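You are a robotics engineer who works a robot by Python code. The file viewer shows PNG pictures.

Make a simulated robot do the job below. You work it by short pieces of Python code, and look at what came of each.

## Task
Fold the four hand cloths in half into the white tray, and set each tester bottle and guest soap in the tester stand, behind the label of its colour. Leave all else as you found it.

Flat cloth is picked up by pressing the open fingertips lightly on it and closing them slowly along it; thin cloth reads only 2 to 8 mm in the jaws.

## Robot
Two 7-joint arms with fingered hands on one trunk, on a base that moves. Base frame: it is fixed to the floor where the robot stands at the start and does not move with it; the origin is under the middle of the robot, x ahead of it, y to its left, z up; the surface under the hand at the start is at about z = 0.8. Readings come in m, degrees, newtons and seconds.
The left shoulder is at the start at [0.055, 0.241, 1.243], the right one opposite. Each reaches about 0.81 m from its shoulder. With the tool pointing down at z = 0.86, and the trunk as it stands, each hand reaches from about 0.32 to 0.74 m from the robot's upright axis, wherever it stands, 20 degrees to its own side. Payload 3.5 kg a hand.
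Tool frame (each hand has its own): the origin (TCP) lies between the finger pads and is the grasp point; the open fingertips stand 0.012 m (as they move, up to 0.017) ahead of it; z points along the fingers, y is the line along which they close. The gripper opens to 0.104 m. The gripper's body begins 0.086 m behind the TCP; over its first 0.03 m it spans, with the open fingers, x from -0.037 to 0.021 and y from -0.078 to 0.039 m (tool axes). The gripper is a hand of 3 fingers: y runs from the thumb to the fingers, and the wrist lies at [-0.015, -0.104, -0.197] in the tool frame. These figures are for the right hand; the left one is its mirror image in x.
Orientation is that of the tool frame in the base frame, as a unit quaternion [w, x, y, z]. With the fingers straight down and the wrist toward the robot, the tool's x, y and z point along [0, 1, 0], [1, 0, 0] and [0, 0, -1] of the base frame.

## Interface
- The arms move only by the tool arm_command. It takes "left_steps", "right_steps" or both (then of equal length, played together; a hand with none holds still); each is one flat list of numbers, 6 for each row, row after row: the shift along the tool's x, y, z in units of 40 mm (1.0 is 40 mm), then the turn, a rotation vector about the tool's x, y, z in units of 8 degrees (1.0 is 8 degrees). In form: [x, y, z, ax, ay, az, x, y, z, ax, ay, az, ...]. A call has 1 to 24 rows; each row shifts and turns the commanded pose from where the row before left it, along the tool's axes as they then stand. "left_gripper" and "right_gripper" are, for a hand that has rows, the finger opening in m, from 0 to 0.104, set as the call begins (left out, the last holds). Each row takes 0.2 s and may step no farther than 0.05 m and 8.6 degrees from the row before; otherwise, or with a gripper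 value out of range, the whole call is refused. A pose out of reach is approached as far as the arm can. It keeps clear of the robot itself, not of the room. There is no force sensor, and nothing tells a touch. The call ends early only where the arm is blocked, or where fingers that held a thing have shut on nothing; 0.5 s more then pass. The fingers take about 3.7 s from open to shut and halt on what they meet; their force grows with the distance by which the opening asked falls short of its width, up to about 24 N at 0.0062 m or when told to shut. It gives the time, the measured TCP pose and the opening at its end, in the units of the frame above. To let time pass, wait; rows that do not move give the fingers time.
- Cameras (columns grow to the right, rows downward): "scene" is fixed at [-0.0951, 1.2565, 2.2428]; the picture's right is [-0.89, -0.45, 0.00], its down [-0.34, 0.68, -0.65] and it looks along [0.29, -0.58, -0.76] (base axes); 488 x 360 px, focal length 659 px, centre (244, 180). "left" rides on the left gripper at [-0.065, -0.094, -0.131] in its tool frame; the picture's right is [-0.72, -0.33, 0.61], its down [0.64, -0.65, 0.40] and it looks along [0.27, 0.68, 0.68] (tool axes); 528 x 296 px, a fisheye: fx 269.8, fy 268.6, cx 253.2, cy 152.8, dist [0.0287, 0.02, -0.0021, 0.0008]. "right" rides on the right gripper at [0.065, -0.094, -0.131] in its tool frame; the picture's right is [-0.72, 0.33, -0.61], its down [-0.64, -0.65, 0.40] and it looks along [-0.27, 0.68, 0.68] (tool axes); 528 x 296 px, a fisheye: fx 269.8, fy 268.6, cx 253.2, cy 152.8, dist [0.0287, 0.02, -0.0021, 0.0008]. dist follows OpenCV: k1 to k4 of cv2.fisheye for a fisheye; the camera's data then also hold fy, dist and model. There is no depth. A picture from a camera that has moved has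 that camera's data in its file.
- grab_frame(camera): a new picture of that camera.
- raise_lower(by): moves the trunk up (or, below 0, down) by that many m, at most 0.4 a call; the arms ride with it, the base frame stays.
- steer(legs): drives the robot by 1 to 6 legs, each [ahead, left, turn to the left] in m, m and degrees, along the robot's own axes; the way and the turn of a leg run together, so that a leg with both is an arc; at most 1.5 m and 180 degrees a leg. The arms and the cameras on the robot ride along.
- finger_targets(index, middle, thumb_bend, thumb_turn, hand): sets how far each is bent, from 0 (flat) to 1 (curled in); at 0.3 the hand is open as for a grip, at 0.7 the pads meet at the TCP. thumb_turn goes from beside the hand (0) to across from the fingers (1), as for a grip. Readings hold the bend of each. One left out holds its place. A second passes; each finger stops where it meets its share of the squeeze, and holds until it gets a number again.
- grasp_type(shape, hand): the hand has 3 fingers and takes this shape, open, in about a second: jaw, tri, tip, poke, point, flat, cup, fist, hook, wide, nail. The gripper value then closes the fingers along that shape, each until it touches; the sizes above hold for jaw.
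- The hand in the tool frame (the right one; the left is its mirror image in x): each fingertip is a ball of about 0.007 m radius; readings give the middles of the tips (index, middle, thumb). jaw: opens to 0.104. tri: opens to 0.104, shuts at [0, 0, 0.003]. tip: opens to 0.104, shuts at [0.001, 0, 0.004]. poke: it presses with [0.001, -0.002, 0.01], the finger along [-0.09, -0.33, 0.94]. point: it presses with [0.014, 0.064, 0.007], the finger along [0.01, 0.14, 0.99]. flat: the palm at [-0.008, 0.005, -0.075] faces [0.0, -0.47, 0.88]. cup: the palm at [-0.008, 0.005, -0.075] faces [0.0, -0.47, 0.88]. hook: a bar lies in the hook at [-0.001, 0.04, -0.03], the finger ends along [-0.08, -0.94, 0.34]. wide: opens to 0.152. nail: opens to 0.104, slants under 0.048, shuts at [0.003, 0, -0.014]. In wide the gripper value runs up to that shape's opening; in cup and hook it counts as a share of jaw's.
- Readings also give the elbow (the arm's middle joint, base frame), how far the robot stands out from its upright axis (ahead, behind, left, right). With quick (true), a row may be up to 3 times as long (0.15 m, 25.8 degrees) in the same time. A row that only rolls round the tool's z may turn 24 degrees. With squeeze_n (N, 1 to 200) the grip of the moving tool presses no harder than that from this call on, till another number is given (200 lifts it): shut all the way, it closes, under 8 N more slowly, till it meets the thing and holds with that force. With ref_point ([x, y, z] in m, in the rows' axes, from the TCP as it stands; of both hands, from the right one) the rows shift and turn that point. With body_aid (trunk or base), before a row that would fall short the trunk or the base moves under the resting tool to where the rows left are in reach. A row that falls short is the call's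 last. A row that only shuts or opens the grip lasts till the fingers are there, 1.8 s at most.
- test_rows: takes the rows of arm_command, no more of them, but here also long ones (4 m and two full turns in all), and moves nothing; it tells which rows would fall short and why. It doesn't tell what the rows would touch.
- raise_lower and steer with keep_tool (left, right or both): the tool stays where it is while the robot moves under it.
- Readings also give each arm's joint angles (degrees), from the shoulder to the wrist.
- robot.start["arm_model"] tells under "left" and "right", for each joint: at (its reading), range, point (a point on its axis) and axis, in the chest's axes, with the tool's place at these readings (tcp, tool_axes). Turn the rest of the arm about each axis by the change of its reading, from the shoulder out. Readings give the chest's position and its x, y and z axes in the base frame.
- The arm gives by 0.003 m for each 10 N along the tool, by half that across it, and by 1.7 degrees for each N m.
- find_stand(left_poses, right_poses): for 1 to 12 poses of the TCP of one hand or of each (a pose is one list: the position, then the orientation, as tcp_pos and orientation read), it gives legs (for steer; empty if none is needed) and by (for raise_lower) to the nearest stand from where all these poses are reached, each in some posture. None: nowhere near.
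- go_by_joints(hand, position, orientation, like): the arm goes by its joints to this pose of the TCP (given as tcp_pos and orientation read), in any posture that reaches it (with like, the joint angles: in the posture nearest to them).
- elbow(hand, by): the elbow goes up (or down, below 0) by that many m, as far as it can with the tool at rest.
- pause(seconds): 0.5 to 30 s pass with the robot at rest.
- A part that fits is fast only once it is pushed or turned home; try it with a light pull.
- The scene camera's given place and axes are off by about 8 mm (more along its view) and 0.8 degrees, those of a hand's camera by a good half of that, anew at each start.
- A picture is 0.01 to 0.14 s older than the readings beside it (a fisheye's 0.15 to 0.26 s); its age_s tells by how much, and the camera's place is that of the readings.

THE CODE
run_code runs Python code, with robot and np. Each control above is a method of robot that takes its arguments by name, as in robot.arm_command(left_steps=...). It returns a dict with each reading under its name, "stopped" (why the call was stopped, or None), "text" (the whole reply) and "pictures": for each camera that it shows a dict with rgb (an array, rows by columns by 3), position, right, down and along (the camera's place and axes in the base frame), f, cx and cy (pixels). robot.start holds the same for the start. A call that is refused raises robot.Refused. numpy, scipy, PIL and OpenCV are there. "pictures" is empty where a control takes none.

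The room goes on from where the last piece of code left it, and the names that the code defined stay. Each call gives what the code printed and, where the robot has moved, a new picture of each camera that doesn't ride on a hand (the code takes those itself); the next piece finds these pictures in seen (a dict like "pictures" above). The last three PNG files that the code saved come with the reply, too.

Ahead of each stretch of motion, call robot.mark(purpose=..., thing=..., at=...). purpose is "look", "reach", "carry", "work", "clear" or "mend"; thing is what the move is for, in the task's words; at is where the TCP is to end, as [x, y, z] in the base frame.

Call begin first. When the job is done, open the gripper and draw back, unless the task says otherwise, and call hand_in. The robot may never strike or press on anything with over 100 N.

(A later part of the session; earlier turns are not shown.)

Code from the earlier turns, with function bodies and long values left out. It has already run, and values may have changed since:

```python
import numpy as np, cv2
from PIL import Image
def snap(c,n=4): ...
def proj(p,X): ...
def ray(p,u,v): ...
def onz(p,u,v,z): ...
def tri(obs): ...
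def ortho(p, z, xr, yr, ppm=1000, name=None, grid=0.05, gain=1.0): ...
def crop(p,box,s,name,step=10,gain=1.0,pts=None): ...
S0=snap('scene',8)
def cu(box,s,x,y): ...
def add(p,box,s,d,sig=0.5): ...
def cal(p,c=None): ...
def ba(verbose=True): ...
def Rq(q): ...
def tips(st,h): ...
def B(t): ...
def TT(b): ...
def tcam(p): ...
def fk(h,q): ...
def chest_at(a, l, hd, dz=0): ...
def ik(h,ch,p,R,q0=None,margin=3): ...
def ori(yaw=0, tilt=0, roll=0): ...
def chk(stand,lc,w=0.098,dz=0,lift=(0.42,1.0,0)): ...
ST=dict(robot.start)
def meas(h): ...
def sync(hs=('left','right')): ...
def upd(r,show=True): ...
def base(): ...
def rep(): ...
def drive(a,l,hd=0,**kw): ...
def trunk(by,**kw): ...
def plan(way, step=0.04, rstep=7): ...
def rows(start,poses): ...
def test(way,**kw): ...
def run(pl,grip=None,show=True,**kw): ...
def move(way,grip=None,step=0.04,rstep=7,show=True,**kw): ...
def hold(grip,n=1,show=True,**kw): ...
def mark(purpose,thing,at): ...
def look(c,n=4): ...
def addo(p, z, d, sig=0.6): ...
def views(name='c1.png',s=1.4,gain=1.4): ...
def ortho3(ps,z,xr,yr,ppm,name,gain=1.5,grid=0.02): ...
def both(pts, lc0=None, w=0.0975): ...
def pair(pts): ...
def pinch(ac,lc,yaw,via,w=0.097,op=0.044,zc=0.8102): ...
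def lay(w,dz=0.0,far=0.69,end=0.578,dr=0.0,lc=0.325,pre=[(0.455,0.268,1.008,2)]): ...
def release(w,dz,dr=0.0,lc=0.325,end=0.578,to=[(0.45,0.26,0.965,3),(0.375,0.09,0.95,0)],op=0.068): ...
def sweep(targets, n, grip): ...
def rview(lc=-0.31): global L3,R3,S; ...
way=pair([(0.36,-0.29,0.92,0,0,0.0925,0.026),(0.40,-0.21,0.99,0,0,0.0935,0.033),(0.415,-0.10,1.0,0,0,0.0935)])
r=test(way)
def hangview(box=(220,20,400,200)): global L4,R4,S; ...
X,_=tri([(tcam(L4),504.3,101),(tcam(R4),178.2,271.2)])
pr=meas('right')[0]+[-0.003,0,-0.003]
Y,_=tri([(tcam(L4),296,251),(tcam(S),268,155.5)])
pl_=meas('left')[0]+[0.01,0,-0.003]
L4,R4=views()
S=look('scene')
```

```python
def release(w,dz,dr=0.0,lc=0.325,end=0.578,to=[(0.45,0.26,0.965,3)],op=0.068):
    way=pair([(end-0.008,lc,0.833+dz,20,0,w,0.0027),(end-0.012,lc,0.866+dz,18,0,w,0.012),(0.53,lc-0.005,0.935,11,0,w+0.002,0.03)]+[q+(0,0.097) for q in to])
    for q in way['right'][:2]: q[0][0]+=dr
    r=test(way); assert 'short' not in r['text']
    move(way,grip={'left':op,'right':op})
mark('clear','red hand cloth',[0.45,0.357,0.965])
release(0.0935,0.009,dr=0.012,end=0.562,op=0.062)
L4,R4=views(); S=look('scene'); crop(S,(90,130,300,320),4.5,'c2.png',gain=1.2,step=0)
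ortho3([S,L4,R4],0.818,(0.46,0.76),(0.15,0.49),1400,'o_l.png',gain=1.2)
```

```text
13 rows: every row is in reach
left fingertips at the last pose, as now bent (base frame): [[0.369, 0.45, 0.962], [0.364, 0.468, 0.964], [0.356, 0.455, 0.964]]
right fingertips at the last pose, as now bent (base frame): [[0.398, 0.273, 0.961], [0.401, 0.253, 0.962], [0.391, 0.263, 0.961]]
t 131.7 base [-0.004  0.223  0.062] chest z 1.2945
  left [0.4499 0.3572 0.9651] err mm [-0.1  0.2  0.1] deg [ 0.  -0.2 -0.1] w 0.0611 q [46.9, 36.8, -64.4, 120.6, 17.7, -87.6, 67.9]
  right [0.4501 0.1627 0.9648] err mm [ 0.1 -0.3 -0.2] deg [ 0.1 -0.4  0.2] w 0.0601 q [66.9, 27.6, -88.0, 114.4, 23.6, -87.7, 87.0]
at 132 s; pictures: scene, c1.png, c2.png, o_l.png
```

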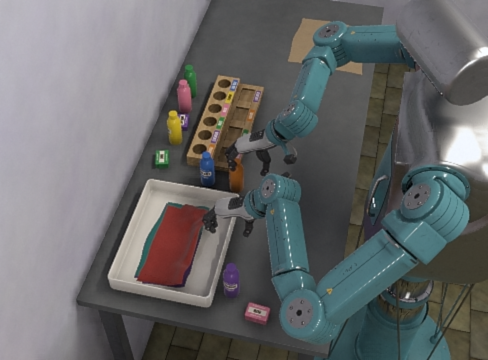

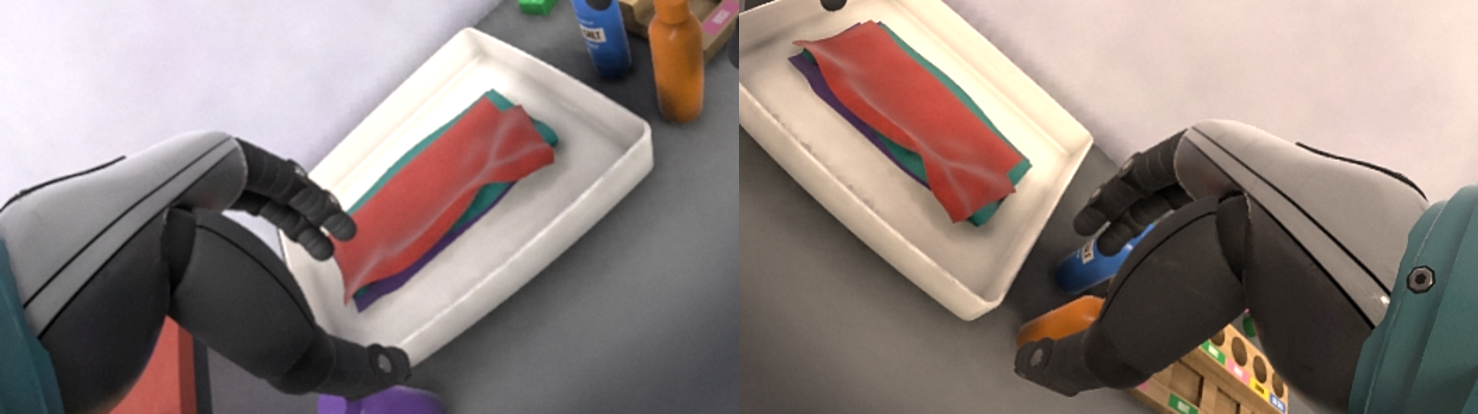

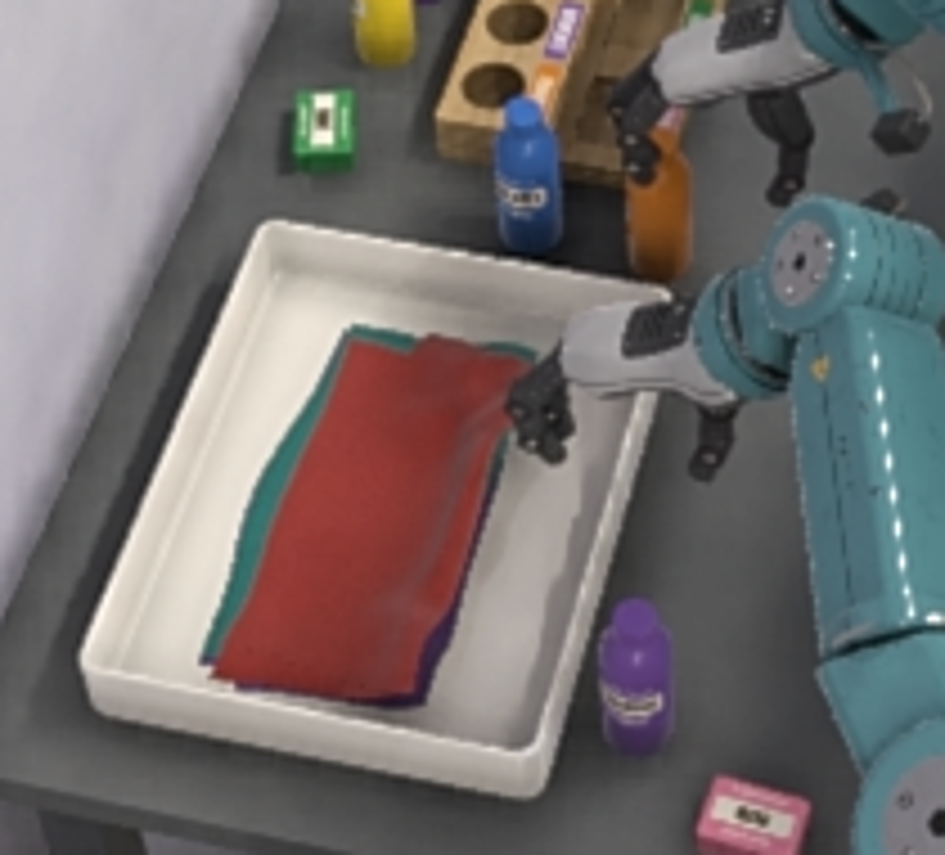

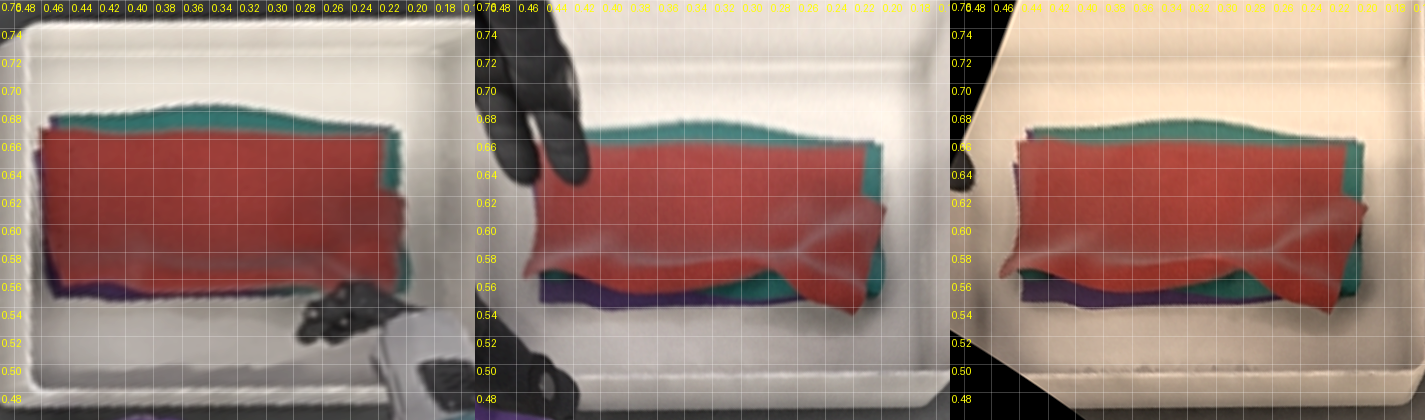

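```python
L4=look('left',10); R4=look('right',10); S=look('scene',10)
crop(L4,(230,50,410,230),5.5,'c1.png',gain=1.2,step=20)
crop(R4,(30,0,220,180),5.5,'c2.png',gain=1.2,step=20)
crop(S,(130,195,215,290),10,'c3.png',gain=1.3,step=0)
```

```text
at 132 s; pictures: c1.png, c2.png, c3.png
```

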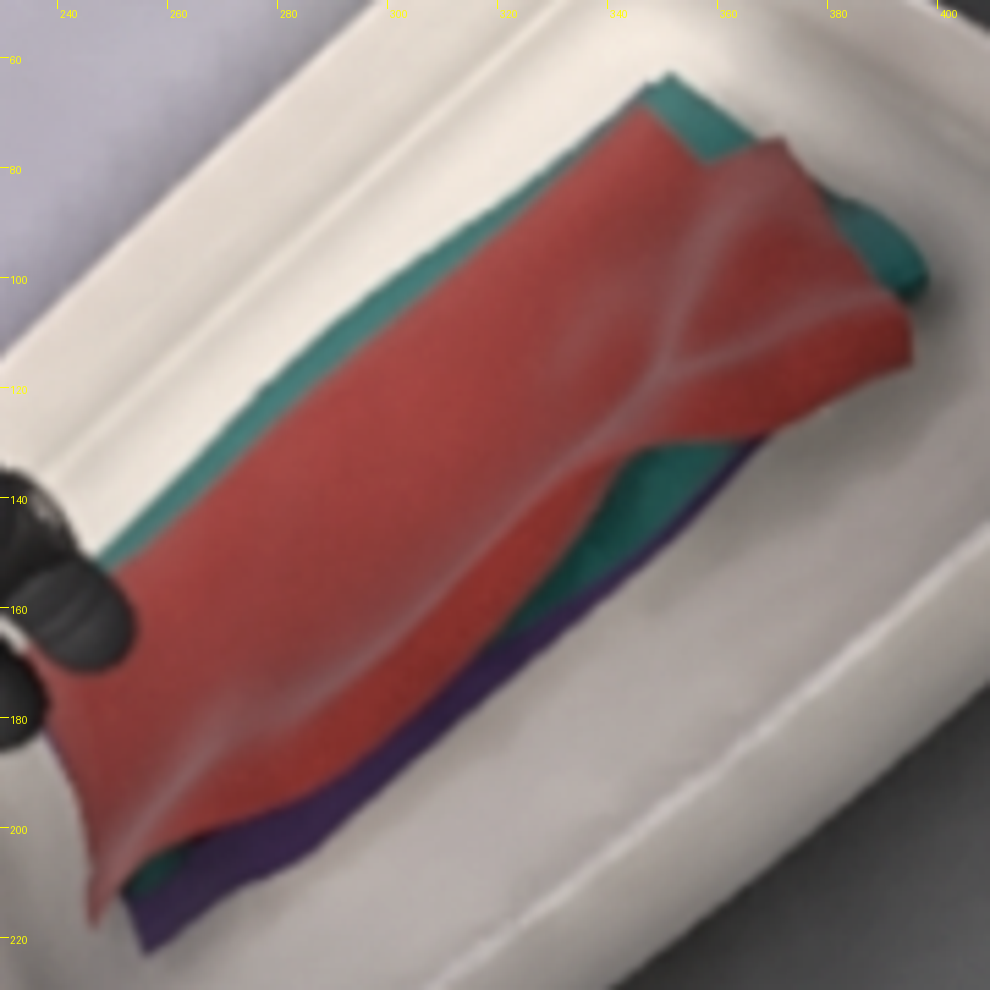

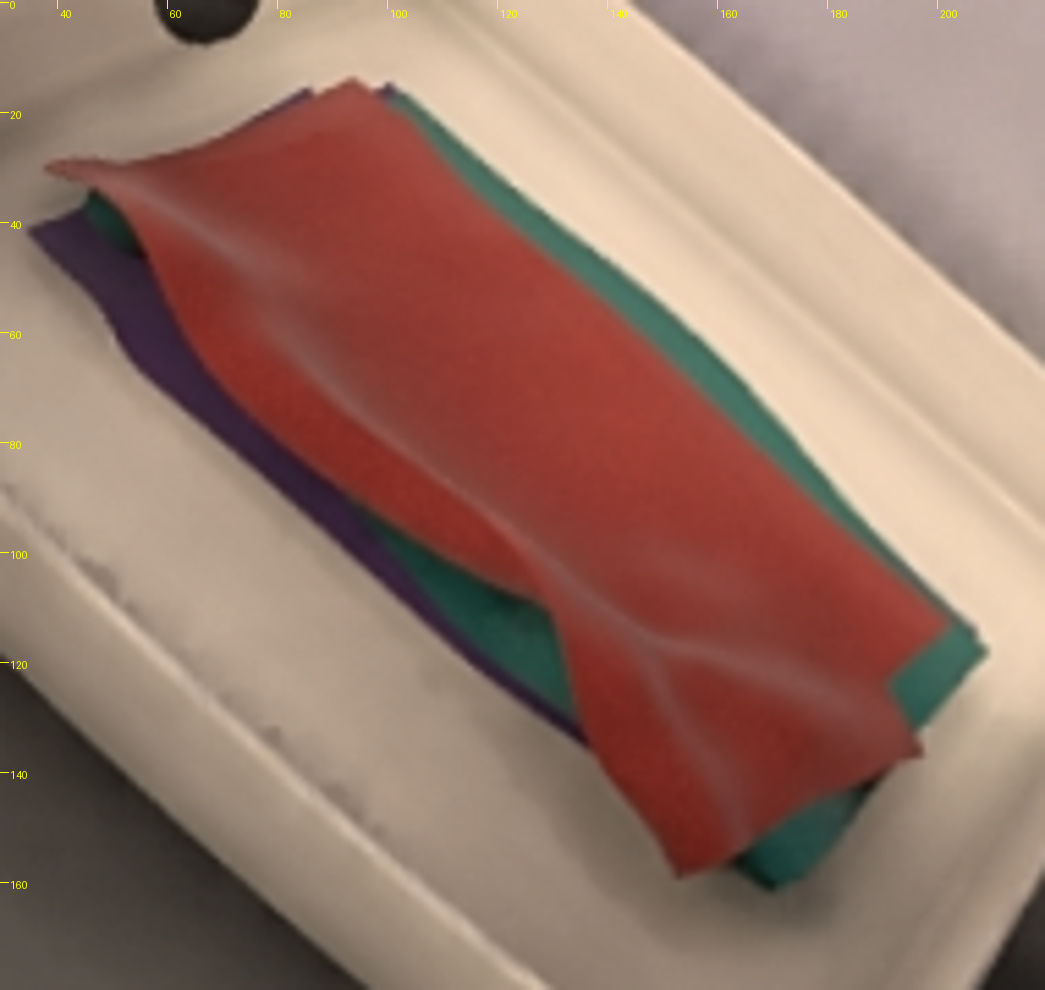

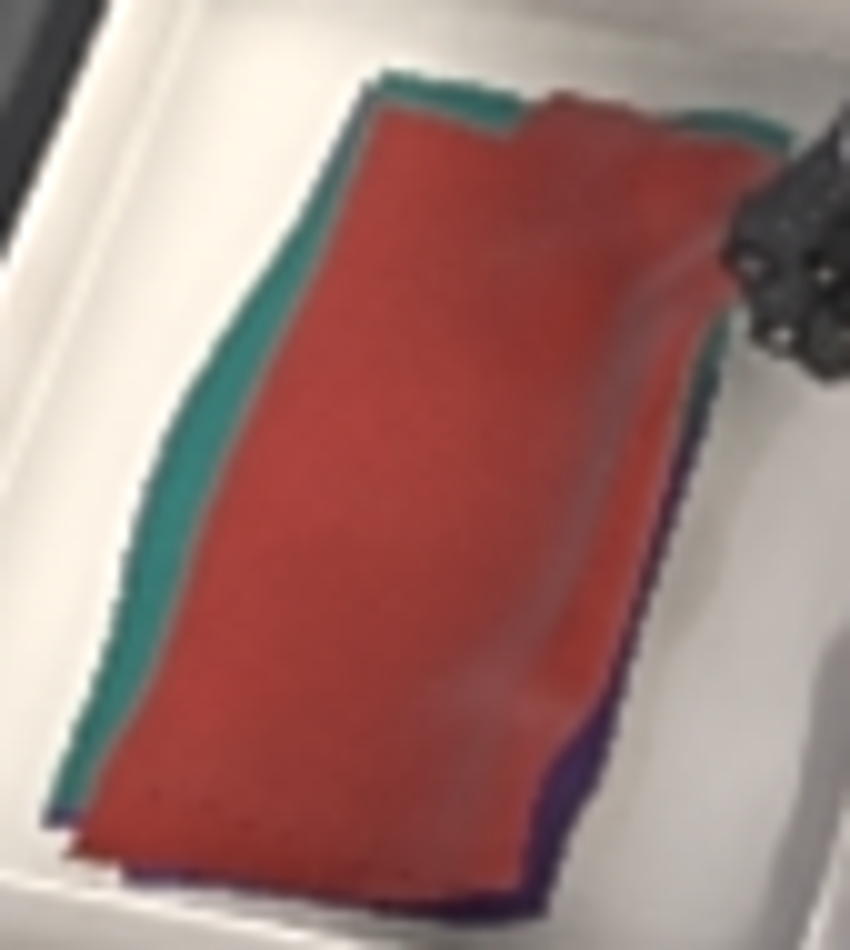

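```python
def t2(a,b,c=None,lab=''):
    o=[(tcam(L4),*cu((230,50),5.5,*a))] if a else []
    if b: o.append((tcam(R4),*cu((30,0),5.5,*b)))
    if c: o.append((tcam(S),*cu((130,195),10,*c)))
    X,e=tri(o); print(lab,X.round(4),(e*1000).round(1)); return X
t2((782,138),(923,755),(560,92),'top R corner')
t2((643,103),(948,624),(378,103),'bottom R corner')
t2((670,72),(988,651),(385,70),'teal R corner')
t2((912,365),(680,878),None,'fold R')
t2((93,928),(44,167),None,'fold L')
t2(None,(353,78),(66,855),'L corner')
t2((146,955),(28,232),(545,917),'purple fold L')
t2((635,450),(548,606),None,'kink')
t2((910,303),(778,890),None,'teal fold R')
```

```text
top R corner [0.6209 0.1916 0.8069] [0.8 1.5 1.1]
bottom R corner [0.6679 0.2072 0.8061] [0.1 0.  0.1]
teal R corner [0.6704 0.1943 0.8056] [0.5 1.1 0.9]
fold R [0.5394 0.2184 0.812 ] [0.5 0.5]
fold L [0.5634 0.4569 0.8151] [0.1 0.1]
L corner [0.6731 0.4533 0.8043] [0.4 0.4]
purple fold L [0.5496 0.4463 0.81  ] [1.5 1.8 0.9]
kink [0.5535 0.2783 0.8365] [0.4 0.4]
teal fold R [0.5805 0.1964 0.7743] [1.3 1.3]
at 132 s; pictures: none, as the robot has not moved
```

```python
mark('work','red hand cloth',[0.647,0.228,0.817])
R_=ori(15,0)
way={'right':[([0.56,0.205,0.925],ori(8,2)),([0.638,0.226,0.862],R_,0.03),([0.647,0.228,0.835],R_,0.015)]}
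r=test({'right':way['right']+[([0.647,0.228,0.814],R_)]}); assert 'short' not in r['text']
move(way)
upd(robot.finger_targets(index=0.65,middle=0.65,thumb_bend=0.41,hand='right'))
print(ST['right_fingertips'],ST['right_bend'])
move({'right':[([0.647,0.228,0.8175],R_,0.006)]})
print(ST['right_fingertips'],ST['right_bend'])
def tview():
    global L4,R4,S
    L4=look('left'); R4=look('right'); S=look('scene')
    a=crop(L4,(290,20,430,160),5,None,gain=1.3,step=0); b=crop(R4,(160,130,300,270),5,None,gain=1.3,step=0)
    Image.fromarray(np.hstack([np.array(a),np.array(b)])).save('c2.png')
    ortho3([S,L4,R4],0.807,(0.5,0.72),(0.16,0.38),2100,'o_l.png',gain=1.2)
tview()
```

```text
11 rows: right hand would fall short: row 8, 9, 10, 11 (row 8: the arm is stretched; short by 0.005 m and 0.0 degrees; the last pose is in reach with the trunk moved by -0.15 m; with body_aid the robot looks for a place from which the rows are in reach)
right fingertips at the last pose, as now bent (base frame): [[0.605, 0.4, 0.81], [0.613, 0.385, 0.81], [0.54, 0.358, 0.811]]
Traceback (most recent call last):
  File "code60", line 5, in <module>
    r=test({'right':way['right']+[([0.647,0.228,0.814],R_)]}); assert 'short' not in r['text']
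                                                                      ^^^^^^^^^^^^^^^^^^^^^^^^
AssertionError
at 132 s; pictures: scene
```

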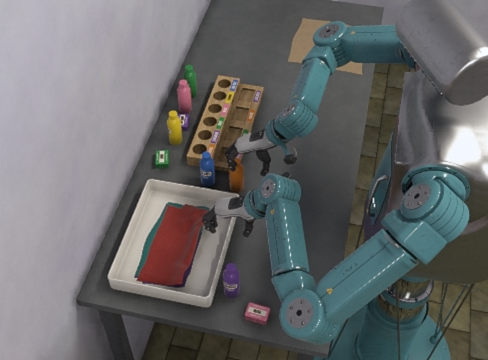

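```python
drive(0.025,0.02,0)
R_=ori(15,0)
way={'left':[([0.57,0.20,0.935],ori(8,2)),([0.638,0.222,0.865],R_,0.03),([0.647,0.224,0.835],R_,0.015)]}
r=test({'left':way['left']+[([0.647,0.224,0.814],R_)]}); assert 'short' not in r['text']
move(way)
upd(robot.finger_targets(index=0.65,middle=0.65,thumb_bend=0.41,hand='left'))
print(ST['left_fingertips'],ST['left_bend'])
def tview():
    global L4,S
    L4=look('left'); S=look('scene')
    crop(L4,(170,110,370,296),4.5,'c2.png',gain=1.3,step=0)
    ortho3([S,L4],0.807,(0.5,0.72),(0.14,0.36),2600,'o_l.png',gain=1.2)
tview()
```

```text
t 133.7 base [ 0.024  0.017 -0.038] chest z 1.2945
  left [0.4783 0.1475 0.9653] err mm [0. 0. 0.] deg [0. 0. 0.] w 0.0611 q [46.8, 36.9, -64.4, 120.6, 17.7, -87.6, 67.9]
  right [ 0.4783 -0.0474  0.9645] err mm [0. 0. 0.] deg [0. 0. 0.] w 0.0601 q [66.9, 27.6, -88.0, 114.4, 23.6, -87.7, 87.0]
11 rows: every row is in reach
left fingertips at the last pose, as now bent (base frame): [[0.61, 0.386, 0.81], [0.602, 0.401, 0.81], [0.54, 0.354, 0.811]]
t 136.0 base [ 0.024  0.017 -0.038] chest z 1.295
  left [0.6468 0.2242 0.8351] err mm [-0.2  0.2  0.1] deg [ 0.  0. -0.] w 0.0611 q [52.8, 18.3, -61.2, 54.1, 19.3, -54.0, 58.8]
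  right [ 0.4782 -0.0469  0.9648] err mm [-0.1  0.4  0.3] deg [0. 0. 0.] w 0.0601 q [66.9, 27.6, -88.0, 114.4, 23.6, -87.6, 87.0]
t 137.2 base [ 0.024  0.017 -0.038] chest z 1.295
  left [0.6467 0.2243 0.8351] err mm [-0.3  0.3  0.1] deg [ 0.  0. -0.] w 0.045 q [52.7, 18.3, -61.2, 54.2, 19.2, -54.0, 58.9]
  right [ 0.4783 -0.0469  0.9647] err mm [-0.   0.4  0.2] deg [0. 0. 0.] w 0.0601 q [66.9, 27.6, -88.0, 114.4, 23.6, -87.6, 87.0]
[[-0.0067, 0.0143, 0.0042], [0.0109, 0.0136, 0.0037], [0.0011, -0.0461, 0.0034]] [0.65, 0.65, 0.44, 0.99]
at 137 s; pictures: scene, c2.png, o_l.png
```

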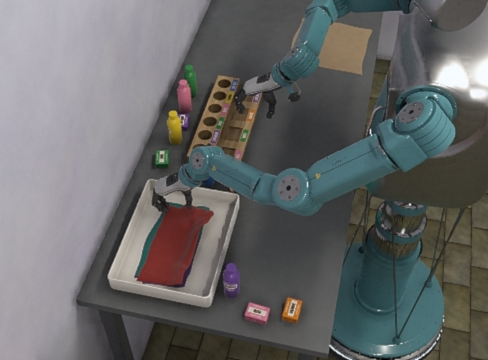

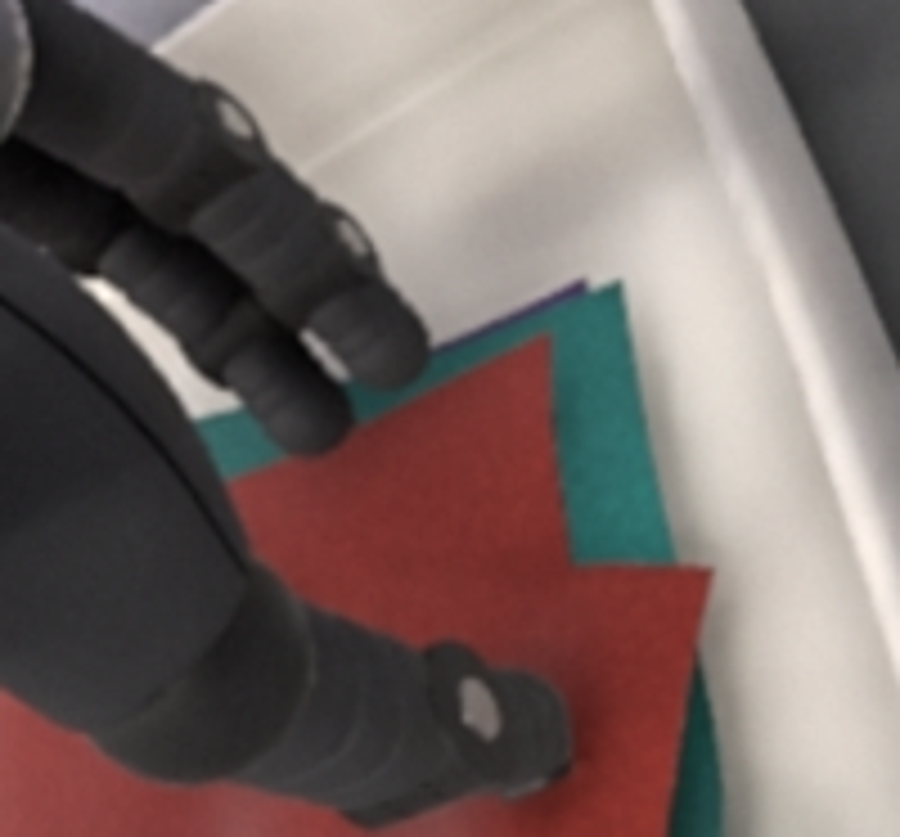

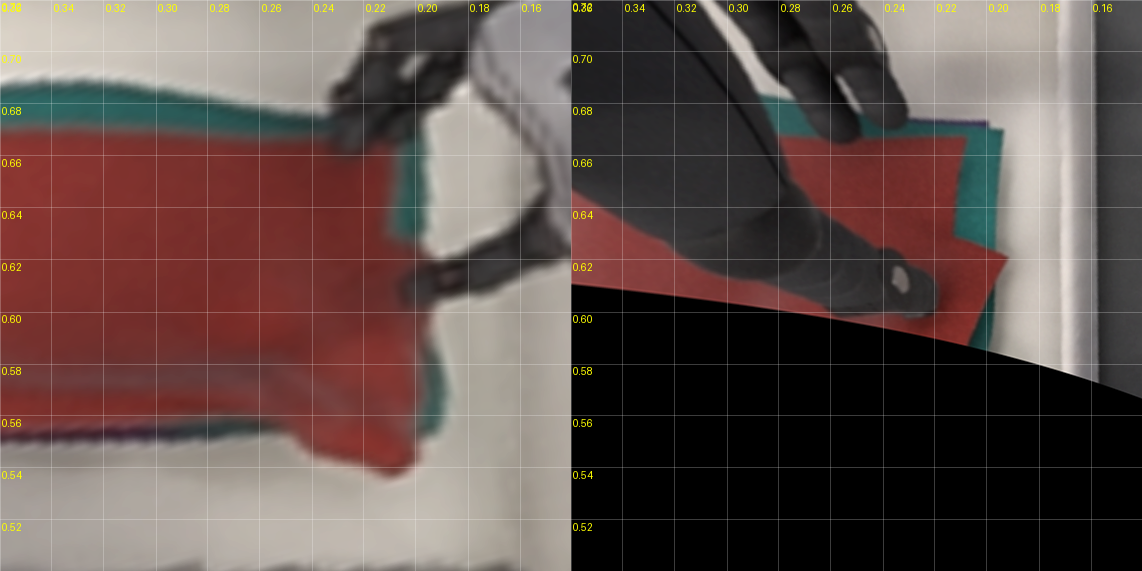

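```python
move({'left':[([0.653,0.225,0.817],R_,0.007)]})
print(ST['left_fingertips'],ST['left_bend'])
tview()
```

```text
t 138.1 base [ 0.024  0.017 -0.038] chest z 1.2951
  left [0.6529 0.2251 0.8194] err mm [-0.1  0.1  2.4] deg [-0.1  0.1 -0. ] w 0.0459 q [53.4, 15.0, -61.1, 46.0, 19.3, -49.1, 57.3]
  right [ 0.4778 -0.0471  0.9651] err mm [-0.5  0.2  0.6] deg [0. 0. 0.] w 0.0601 q [66.9, 27.6, -88.0, 114.3, 23.6, -87.6, 87.0]
[[-0.0059, 0.0128, 0.0044], [0.0107, 0.0135, 0.0033], [0.0002, -0.0467, 0.0029]] [0.65, 0.66, 0.44, 1.0]
at 138 s; pictures: scene, c2.png, o_l.png
```

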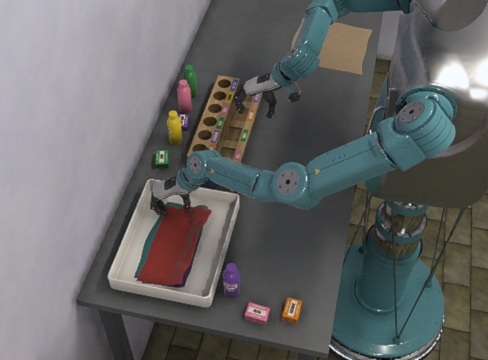

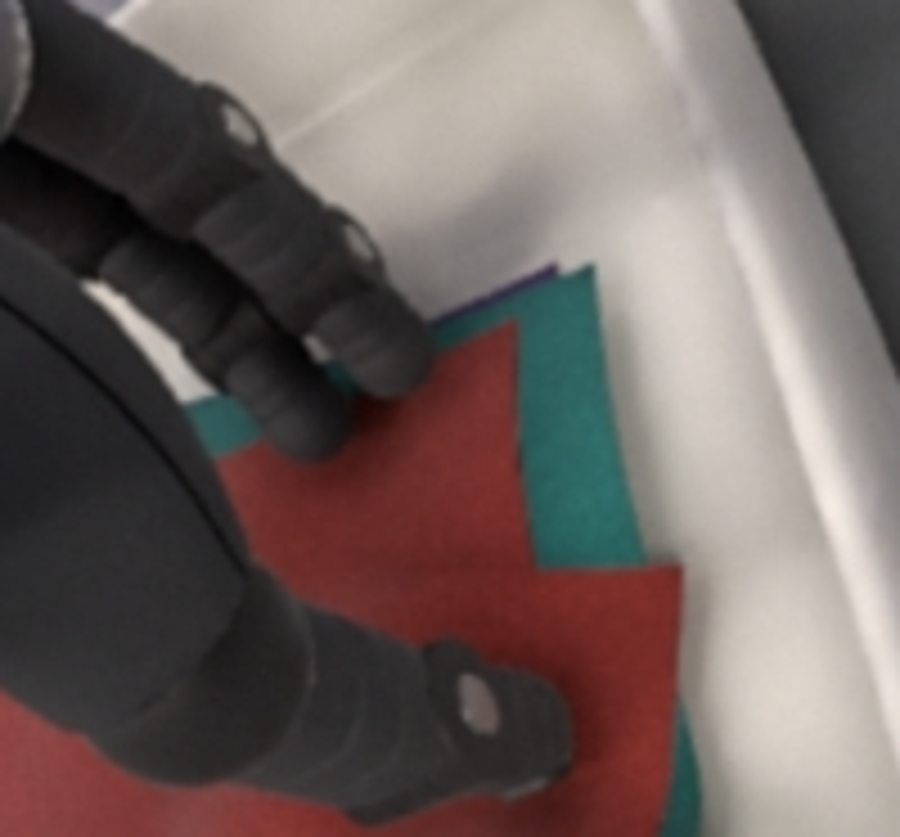

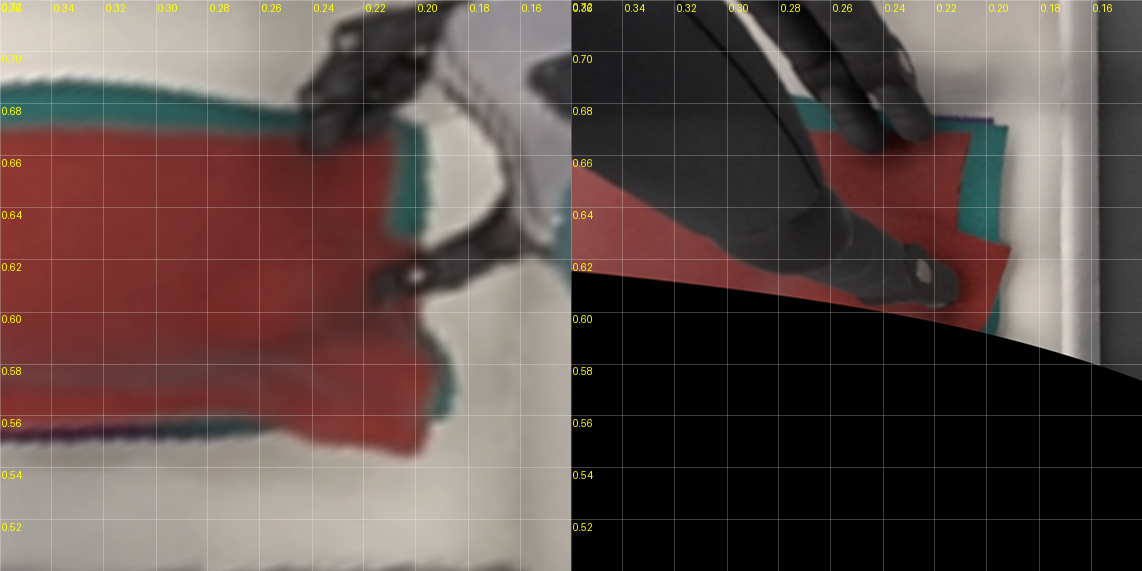

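```python
move({'left':[([0.653,0.225,0.8186],R_,0.007)]},show=False)
upd(robot.finger_targets(thumb_bend=0.55,hand='left'))
print(ST['left_fingertips'],ST['left_bend'])
tview()
```

```text
t 139.5 base [ 0.024  0.017 -0.038] chest z 1.295
  left [0.6532 0.2245 0.8203] err mm [ 0.2 -0.5  1.7] deg [-0.1  0.1 -0.2] w 0.0293 q [53.5, 15.0, -61.1, 46.1, 19.5, -49.3, 57.1]
  right [ 0.4778 -0.047   0.9649] err mm [-0.4  0.3  0.4] deg [0. 0. 0.] w 0.0601 q [66.9, 27.6, -88.0, 114.3, 23.6, -87.6, 87.0]
[[-0.0059, 0.0128, 0.0044], [0.0114, 0.0144, 0.0036], [-0.0011, -0.0297, 0.0028]] [0.65, 0.65, 0.55, 1.0]
at 140 s; pictures: scene, c2.png, o_l.png
```

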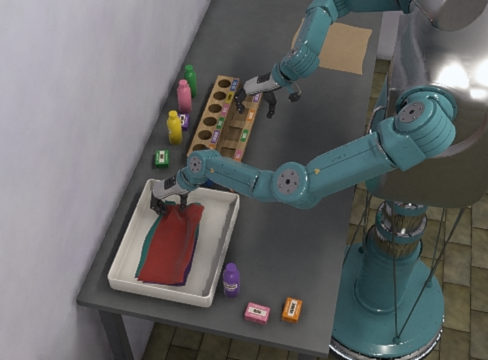

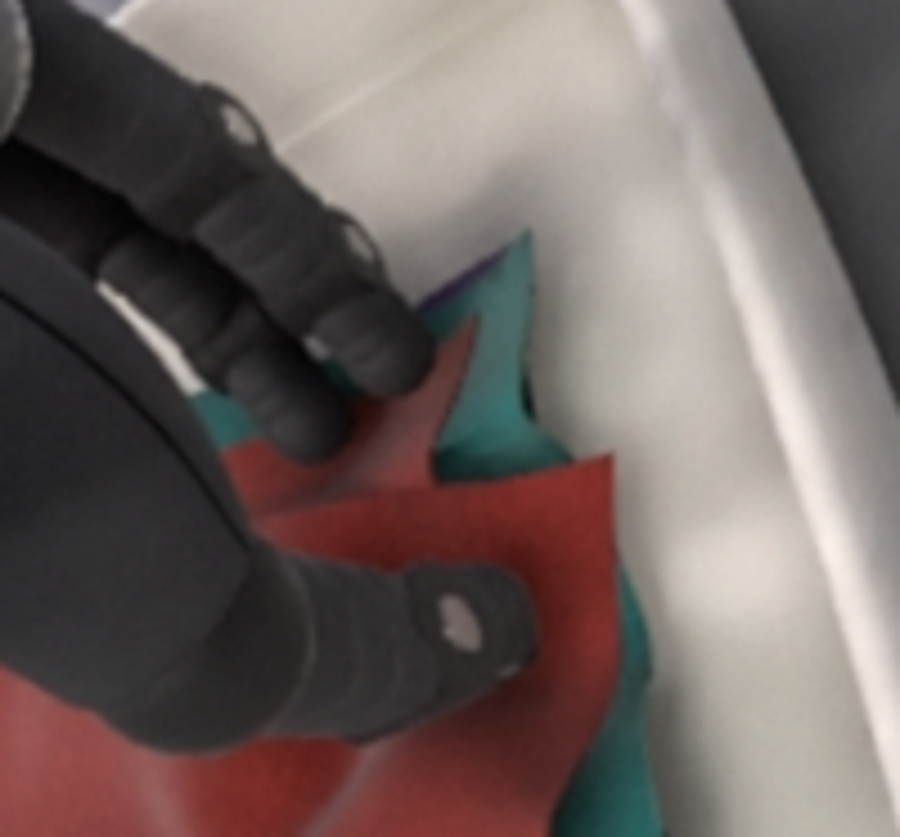

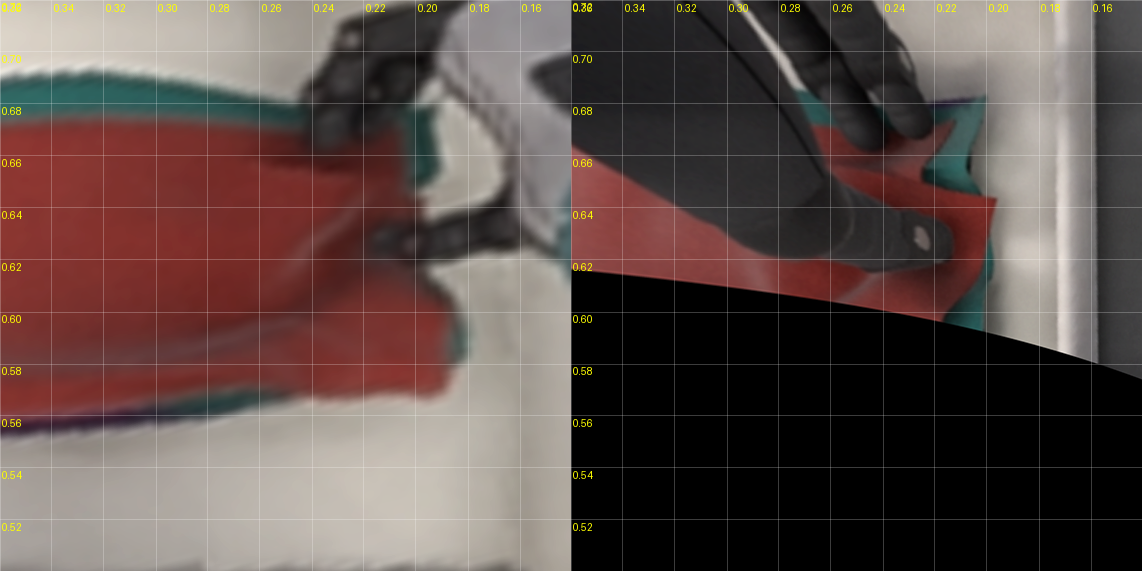

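```python
mark('mend','red hand cloth',[0.653,0.225,0.819])
upd(robot.finger_targets(thumb_bend=0.41,hand='left'))
print(ST['left_fingertips'],ST['left_bend'])
tview()
```

```text
t 140.4 base [ 0.024  0.017 -0.038] chest z 1.295
  left [0.6538 0.2249 0.8198] err mm [ 0.8 -0.1  1.2] deg [-0.1  0.1 -0. ] w 0.0437 q [53.5, 15.0, -61.1, 46.0, 19.4, -49.2, 57.2]
  right [ 0.4781 -0.047   0.9648] err mm [-0.1  0.3  0.3] deg [0. 0. 0.] w 0.0601 q [66.9, 27.6, -88.0, 114.4, 23.6, -87.6, 87.0]
[[-0.0059, 0.0128, 0.0044], [0.0106, 0.0136, 0.0036], [0.0005, -0.0441, 0.0025]] [0.65, 0.66, 0.45, 1.0]
at 140 s; pictures: scene, c2.png, o_l.png
```

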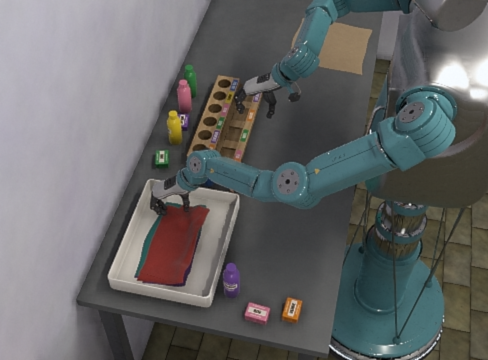

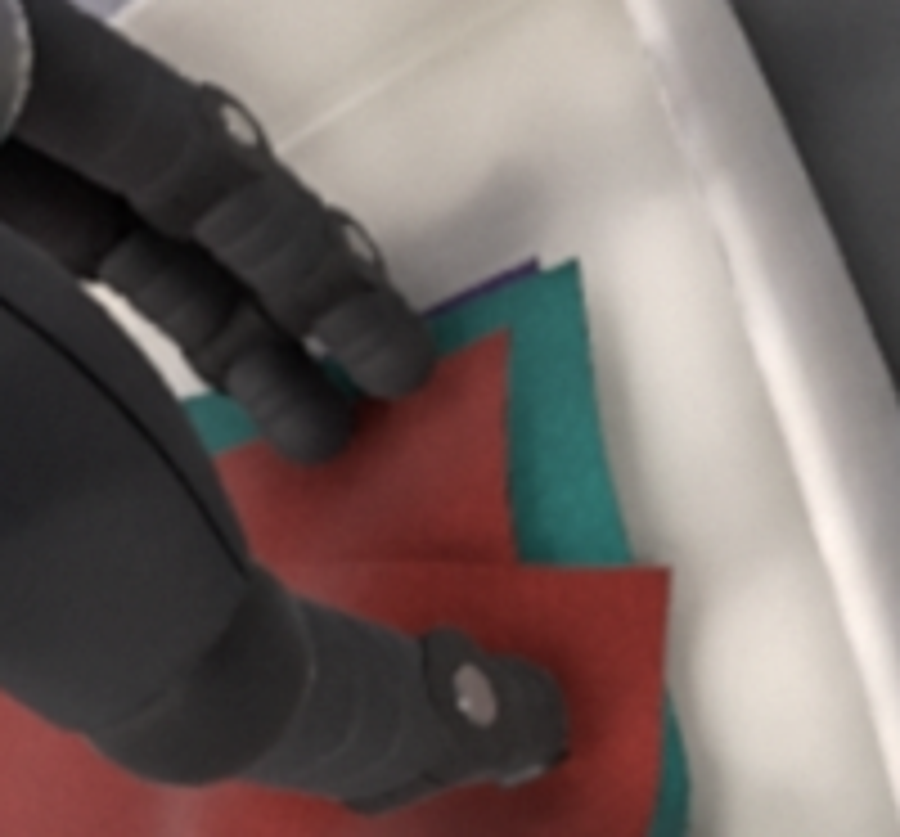

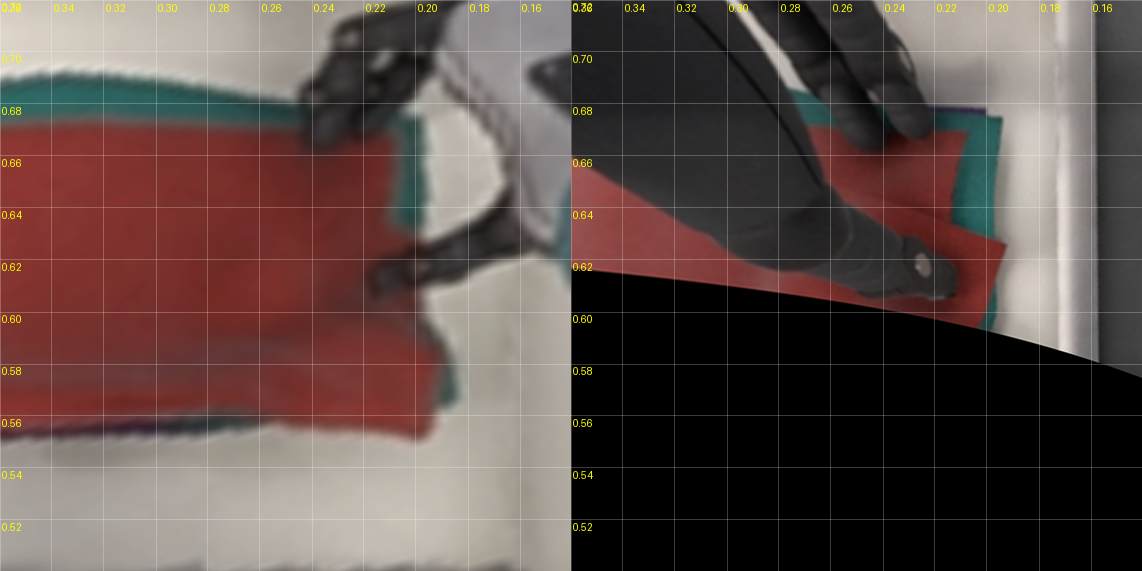

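```python
print(onz(tcam(S0),385,59,0).round(2), onz(tcam(S0),383,7,0.8).round(2))
mark('clear','red hand cloth',[0.46,0.147,0.965])
way={'left':[([0.652,0.225,0.845],R_,0.013),([0.60,0.21,0.935],ori(10,2),0.035),([0.478,0.147,0.965],ori(0,3))]}
r=test(way); assert 'short' not in r['text']
move(way,grip={'left':0.061})
L4=look('left'); S=look('scene')
crop(S,(90,130,300,320),4.5,'c2.png',gain=1.2,step=0)
ortho3([S0],0.8,(0.18,0.5),(-0.76,-0.44),3000,'o_r.png',gain=1.2)
```

```text
[ 0.11 -1.57  0.  ] [ 0.18 -0.86  0.8 ]
11 rows: every row is in reach
left fingertips at the last pose, as now bent (base frame): [[0.443, 0.255, 0.962], [0.439, 0.272, 0.962], [0.385, 0.248, 0.96]]
t 143.2 base [ 0.024  0.017 -0.038] chest z 1.2941
  left [0.477  0.1476 0.9647] err mm [-1.   0.6 -0.3] deg [ 0.  -0.   0.1] w 0.0613 q [46.1, 36.5, -63.6, 120.7, 17.4, -88.3, 67.5]
  right [ 0.4784 -0.0469  0.9647] err mm [0.1 0.5 0.2] deg [0. 0. 0.] w 0.0601 q [67.0, 27.6, -87.9, 114.5, 23.7, -87.7, 87.0]
at 143 s; pictures: scene, c2.png, o_r.png
```

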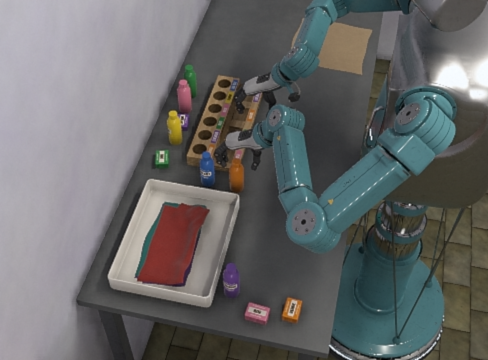

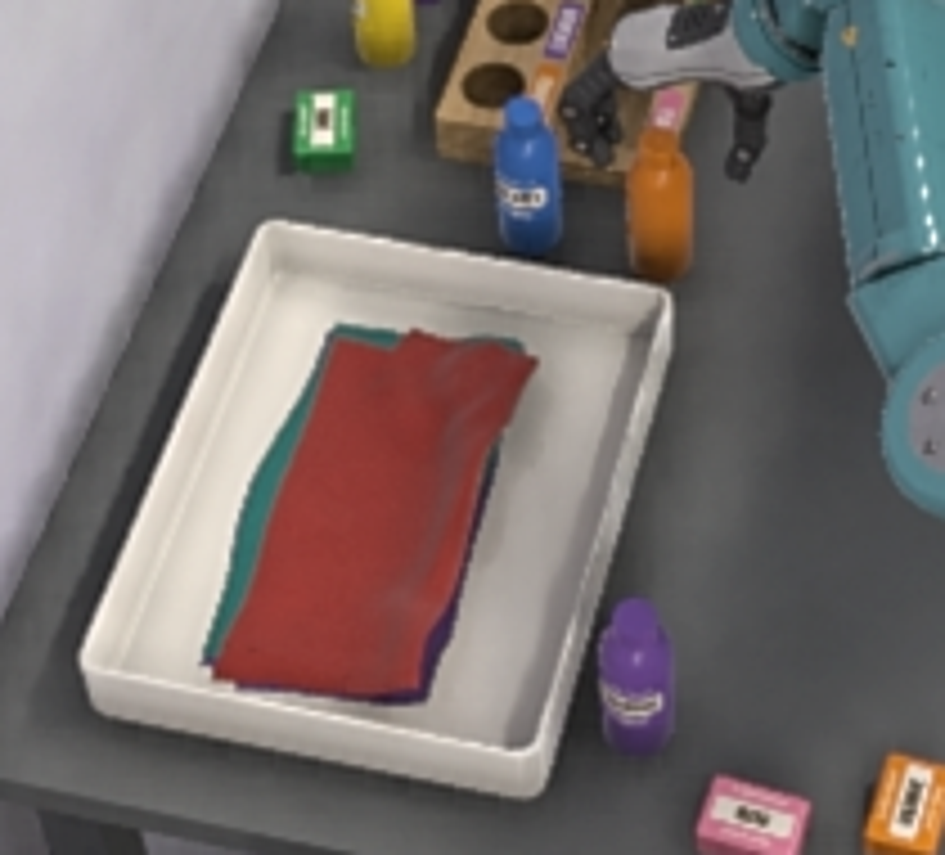

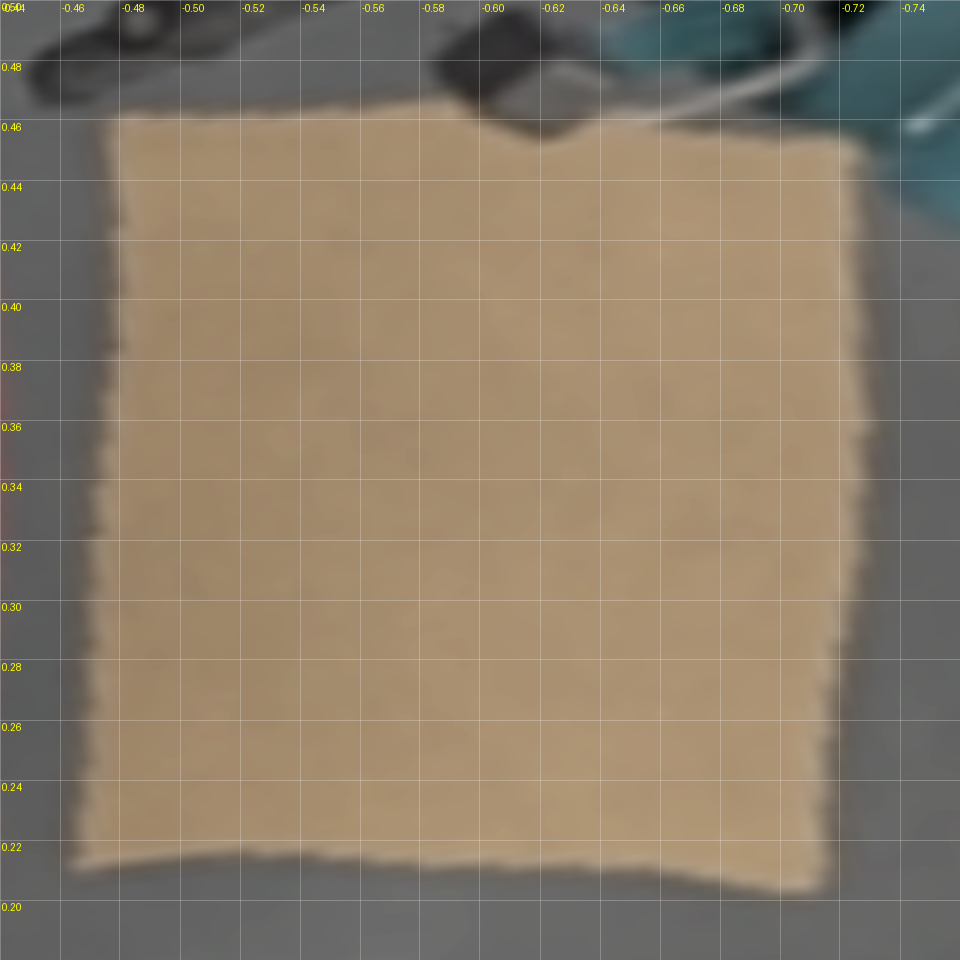

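```python
mark('reach','tan hand cloth',[0.332,-0.504,0.81])
drive(-0.005,-0.42,0)
way=pair([(0.385,-0.48,0.94,0,-1,0.097),(0.338,-0.588,0.885,0,-2.4,0.097),(0.328,-0.601,0.845,0,-2.4,0.097,0.025)])
r=test(way); assert 'short' not in r['text']
move(way)
L3,R3=views(); S=look('scene')
ortho3([S,L3,R3],0.8,(0.18,0.5),(-0.76,-0.44),1500,'o_l.png',gain=1.2)
```

```text
t 146.2 base [-0.002 -0.417 -0.038] chest z 1.2941
  left [ 0.4487 -0.2863  0.9653] err mm [0. 0. 0.] deg [0. 0. 0.] w 0.0613 q [46.3, 36.3, -63.5, 120.4, 17.6, -88.2, 67.4]
  right [ 0.4487 -0.4805  0.9647] err mm [0. 0. 0.] deg [0. 0. 0.] w 0.0601 q [67.0, 27.6, -87.9, 114.5, 23.7, -87.7, 87.0]
9 rows: every row is in reach
left fingertips at the last pose, as now bent (base frame): [[0.48, -0.408, 0.841], [0.478, -0.391, 0.841], [0.406, -0.417, 0.842]]
right fingertips at the last pose, as now bent (base frame): [[0.517, -0.586, 0.841], [0.52, -0.602, 0.841], [0.443, -0.607, 0.842]]
t 149.1 base [-0.002 -0.417 -0.038] chest z 1.2946
  left [ 0.3323 -0.504   0.8448] err mm [ 0.2  0.1 -0.2] deg [-0.2  0.   0. ] w 0.0613 q [35.8, -0.1, -84.7, 93.3, -4.9, -91.5, 82.6]
  right [ 0.3243 -0.6969  0.8453] err mm [0.4 1.  0.3] deg [-0.2  0.   0. ] w 0.0601 q [46.4, 68.4, -97.7, 126.5, -1.9, -59.6, 95.5]
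at 149 s; pictures: scene, c1.png, o_l.png
```

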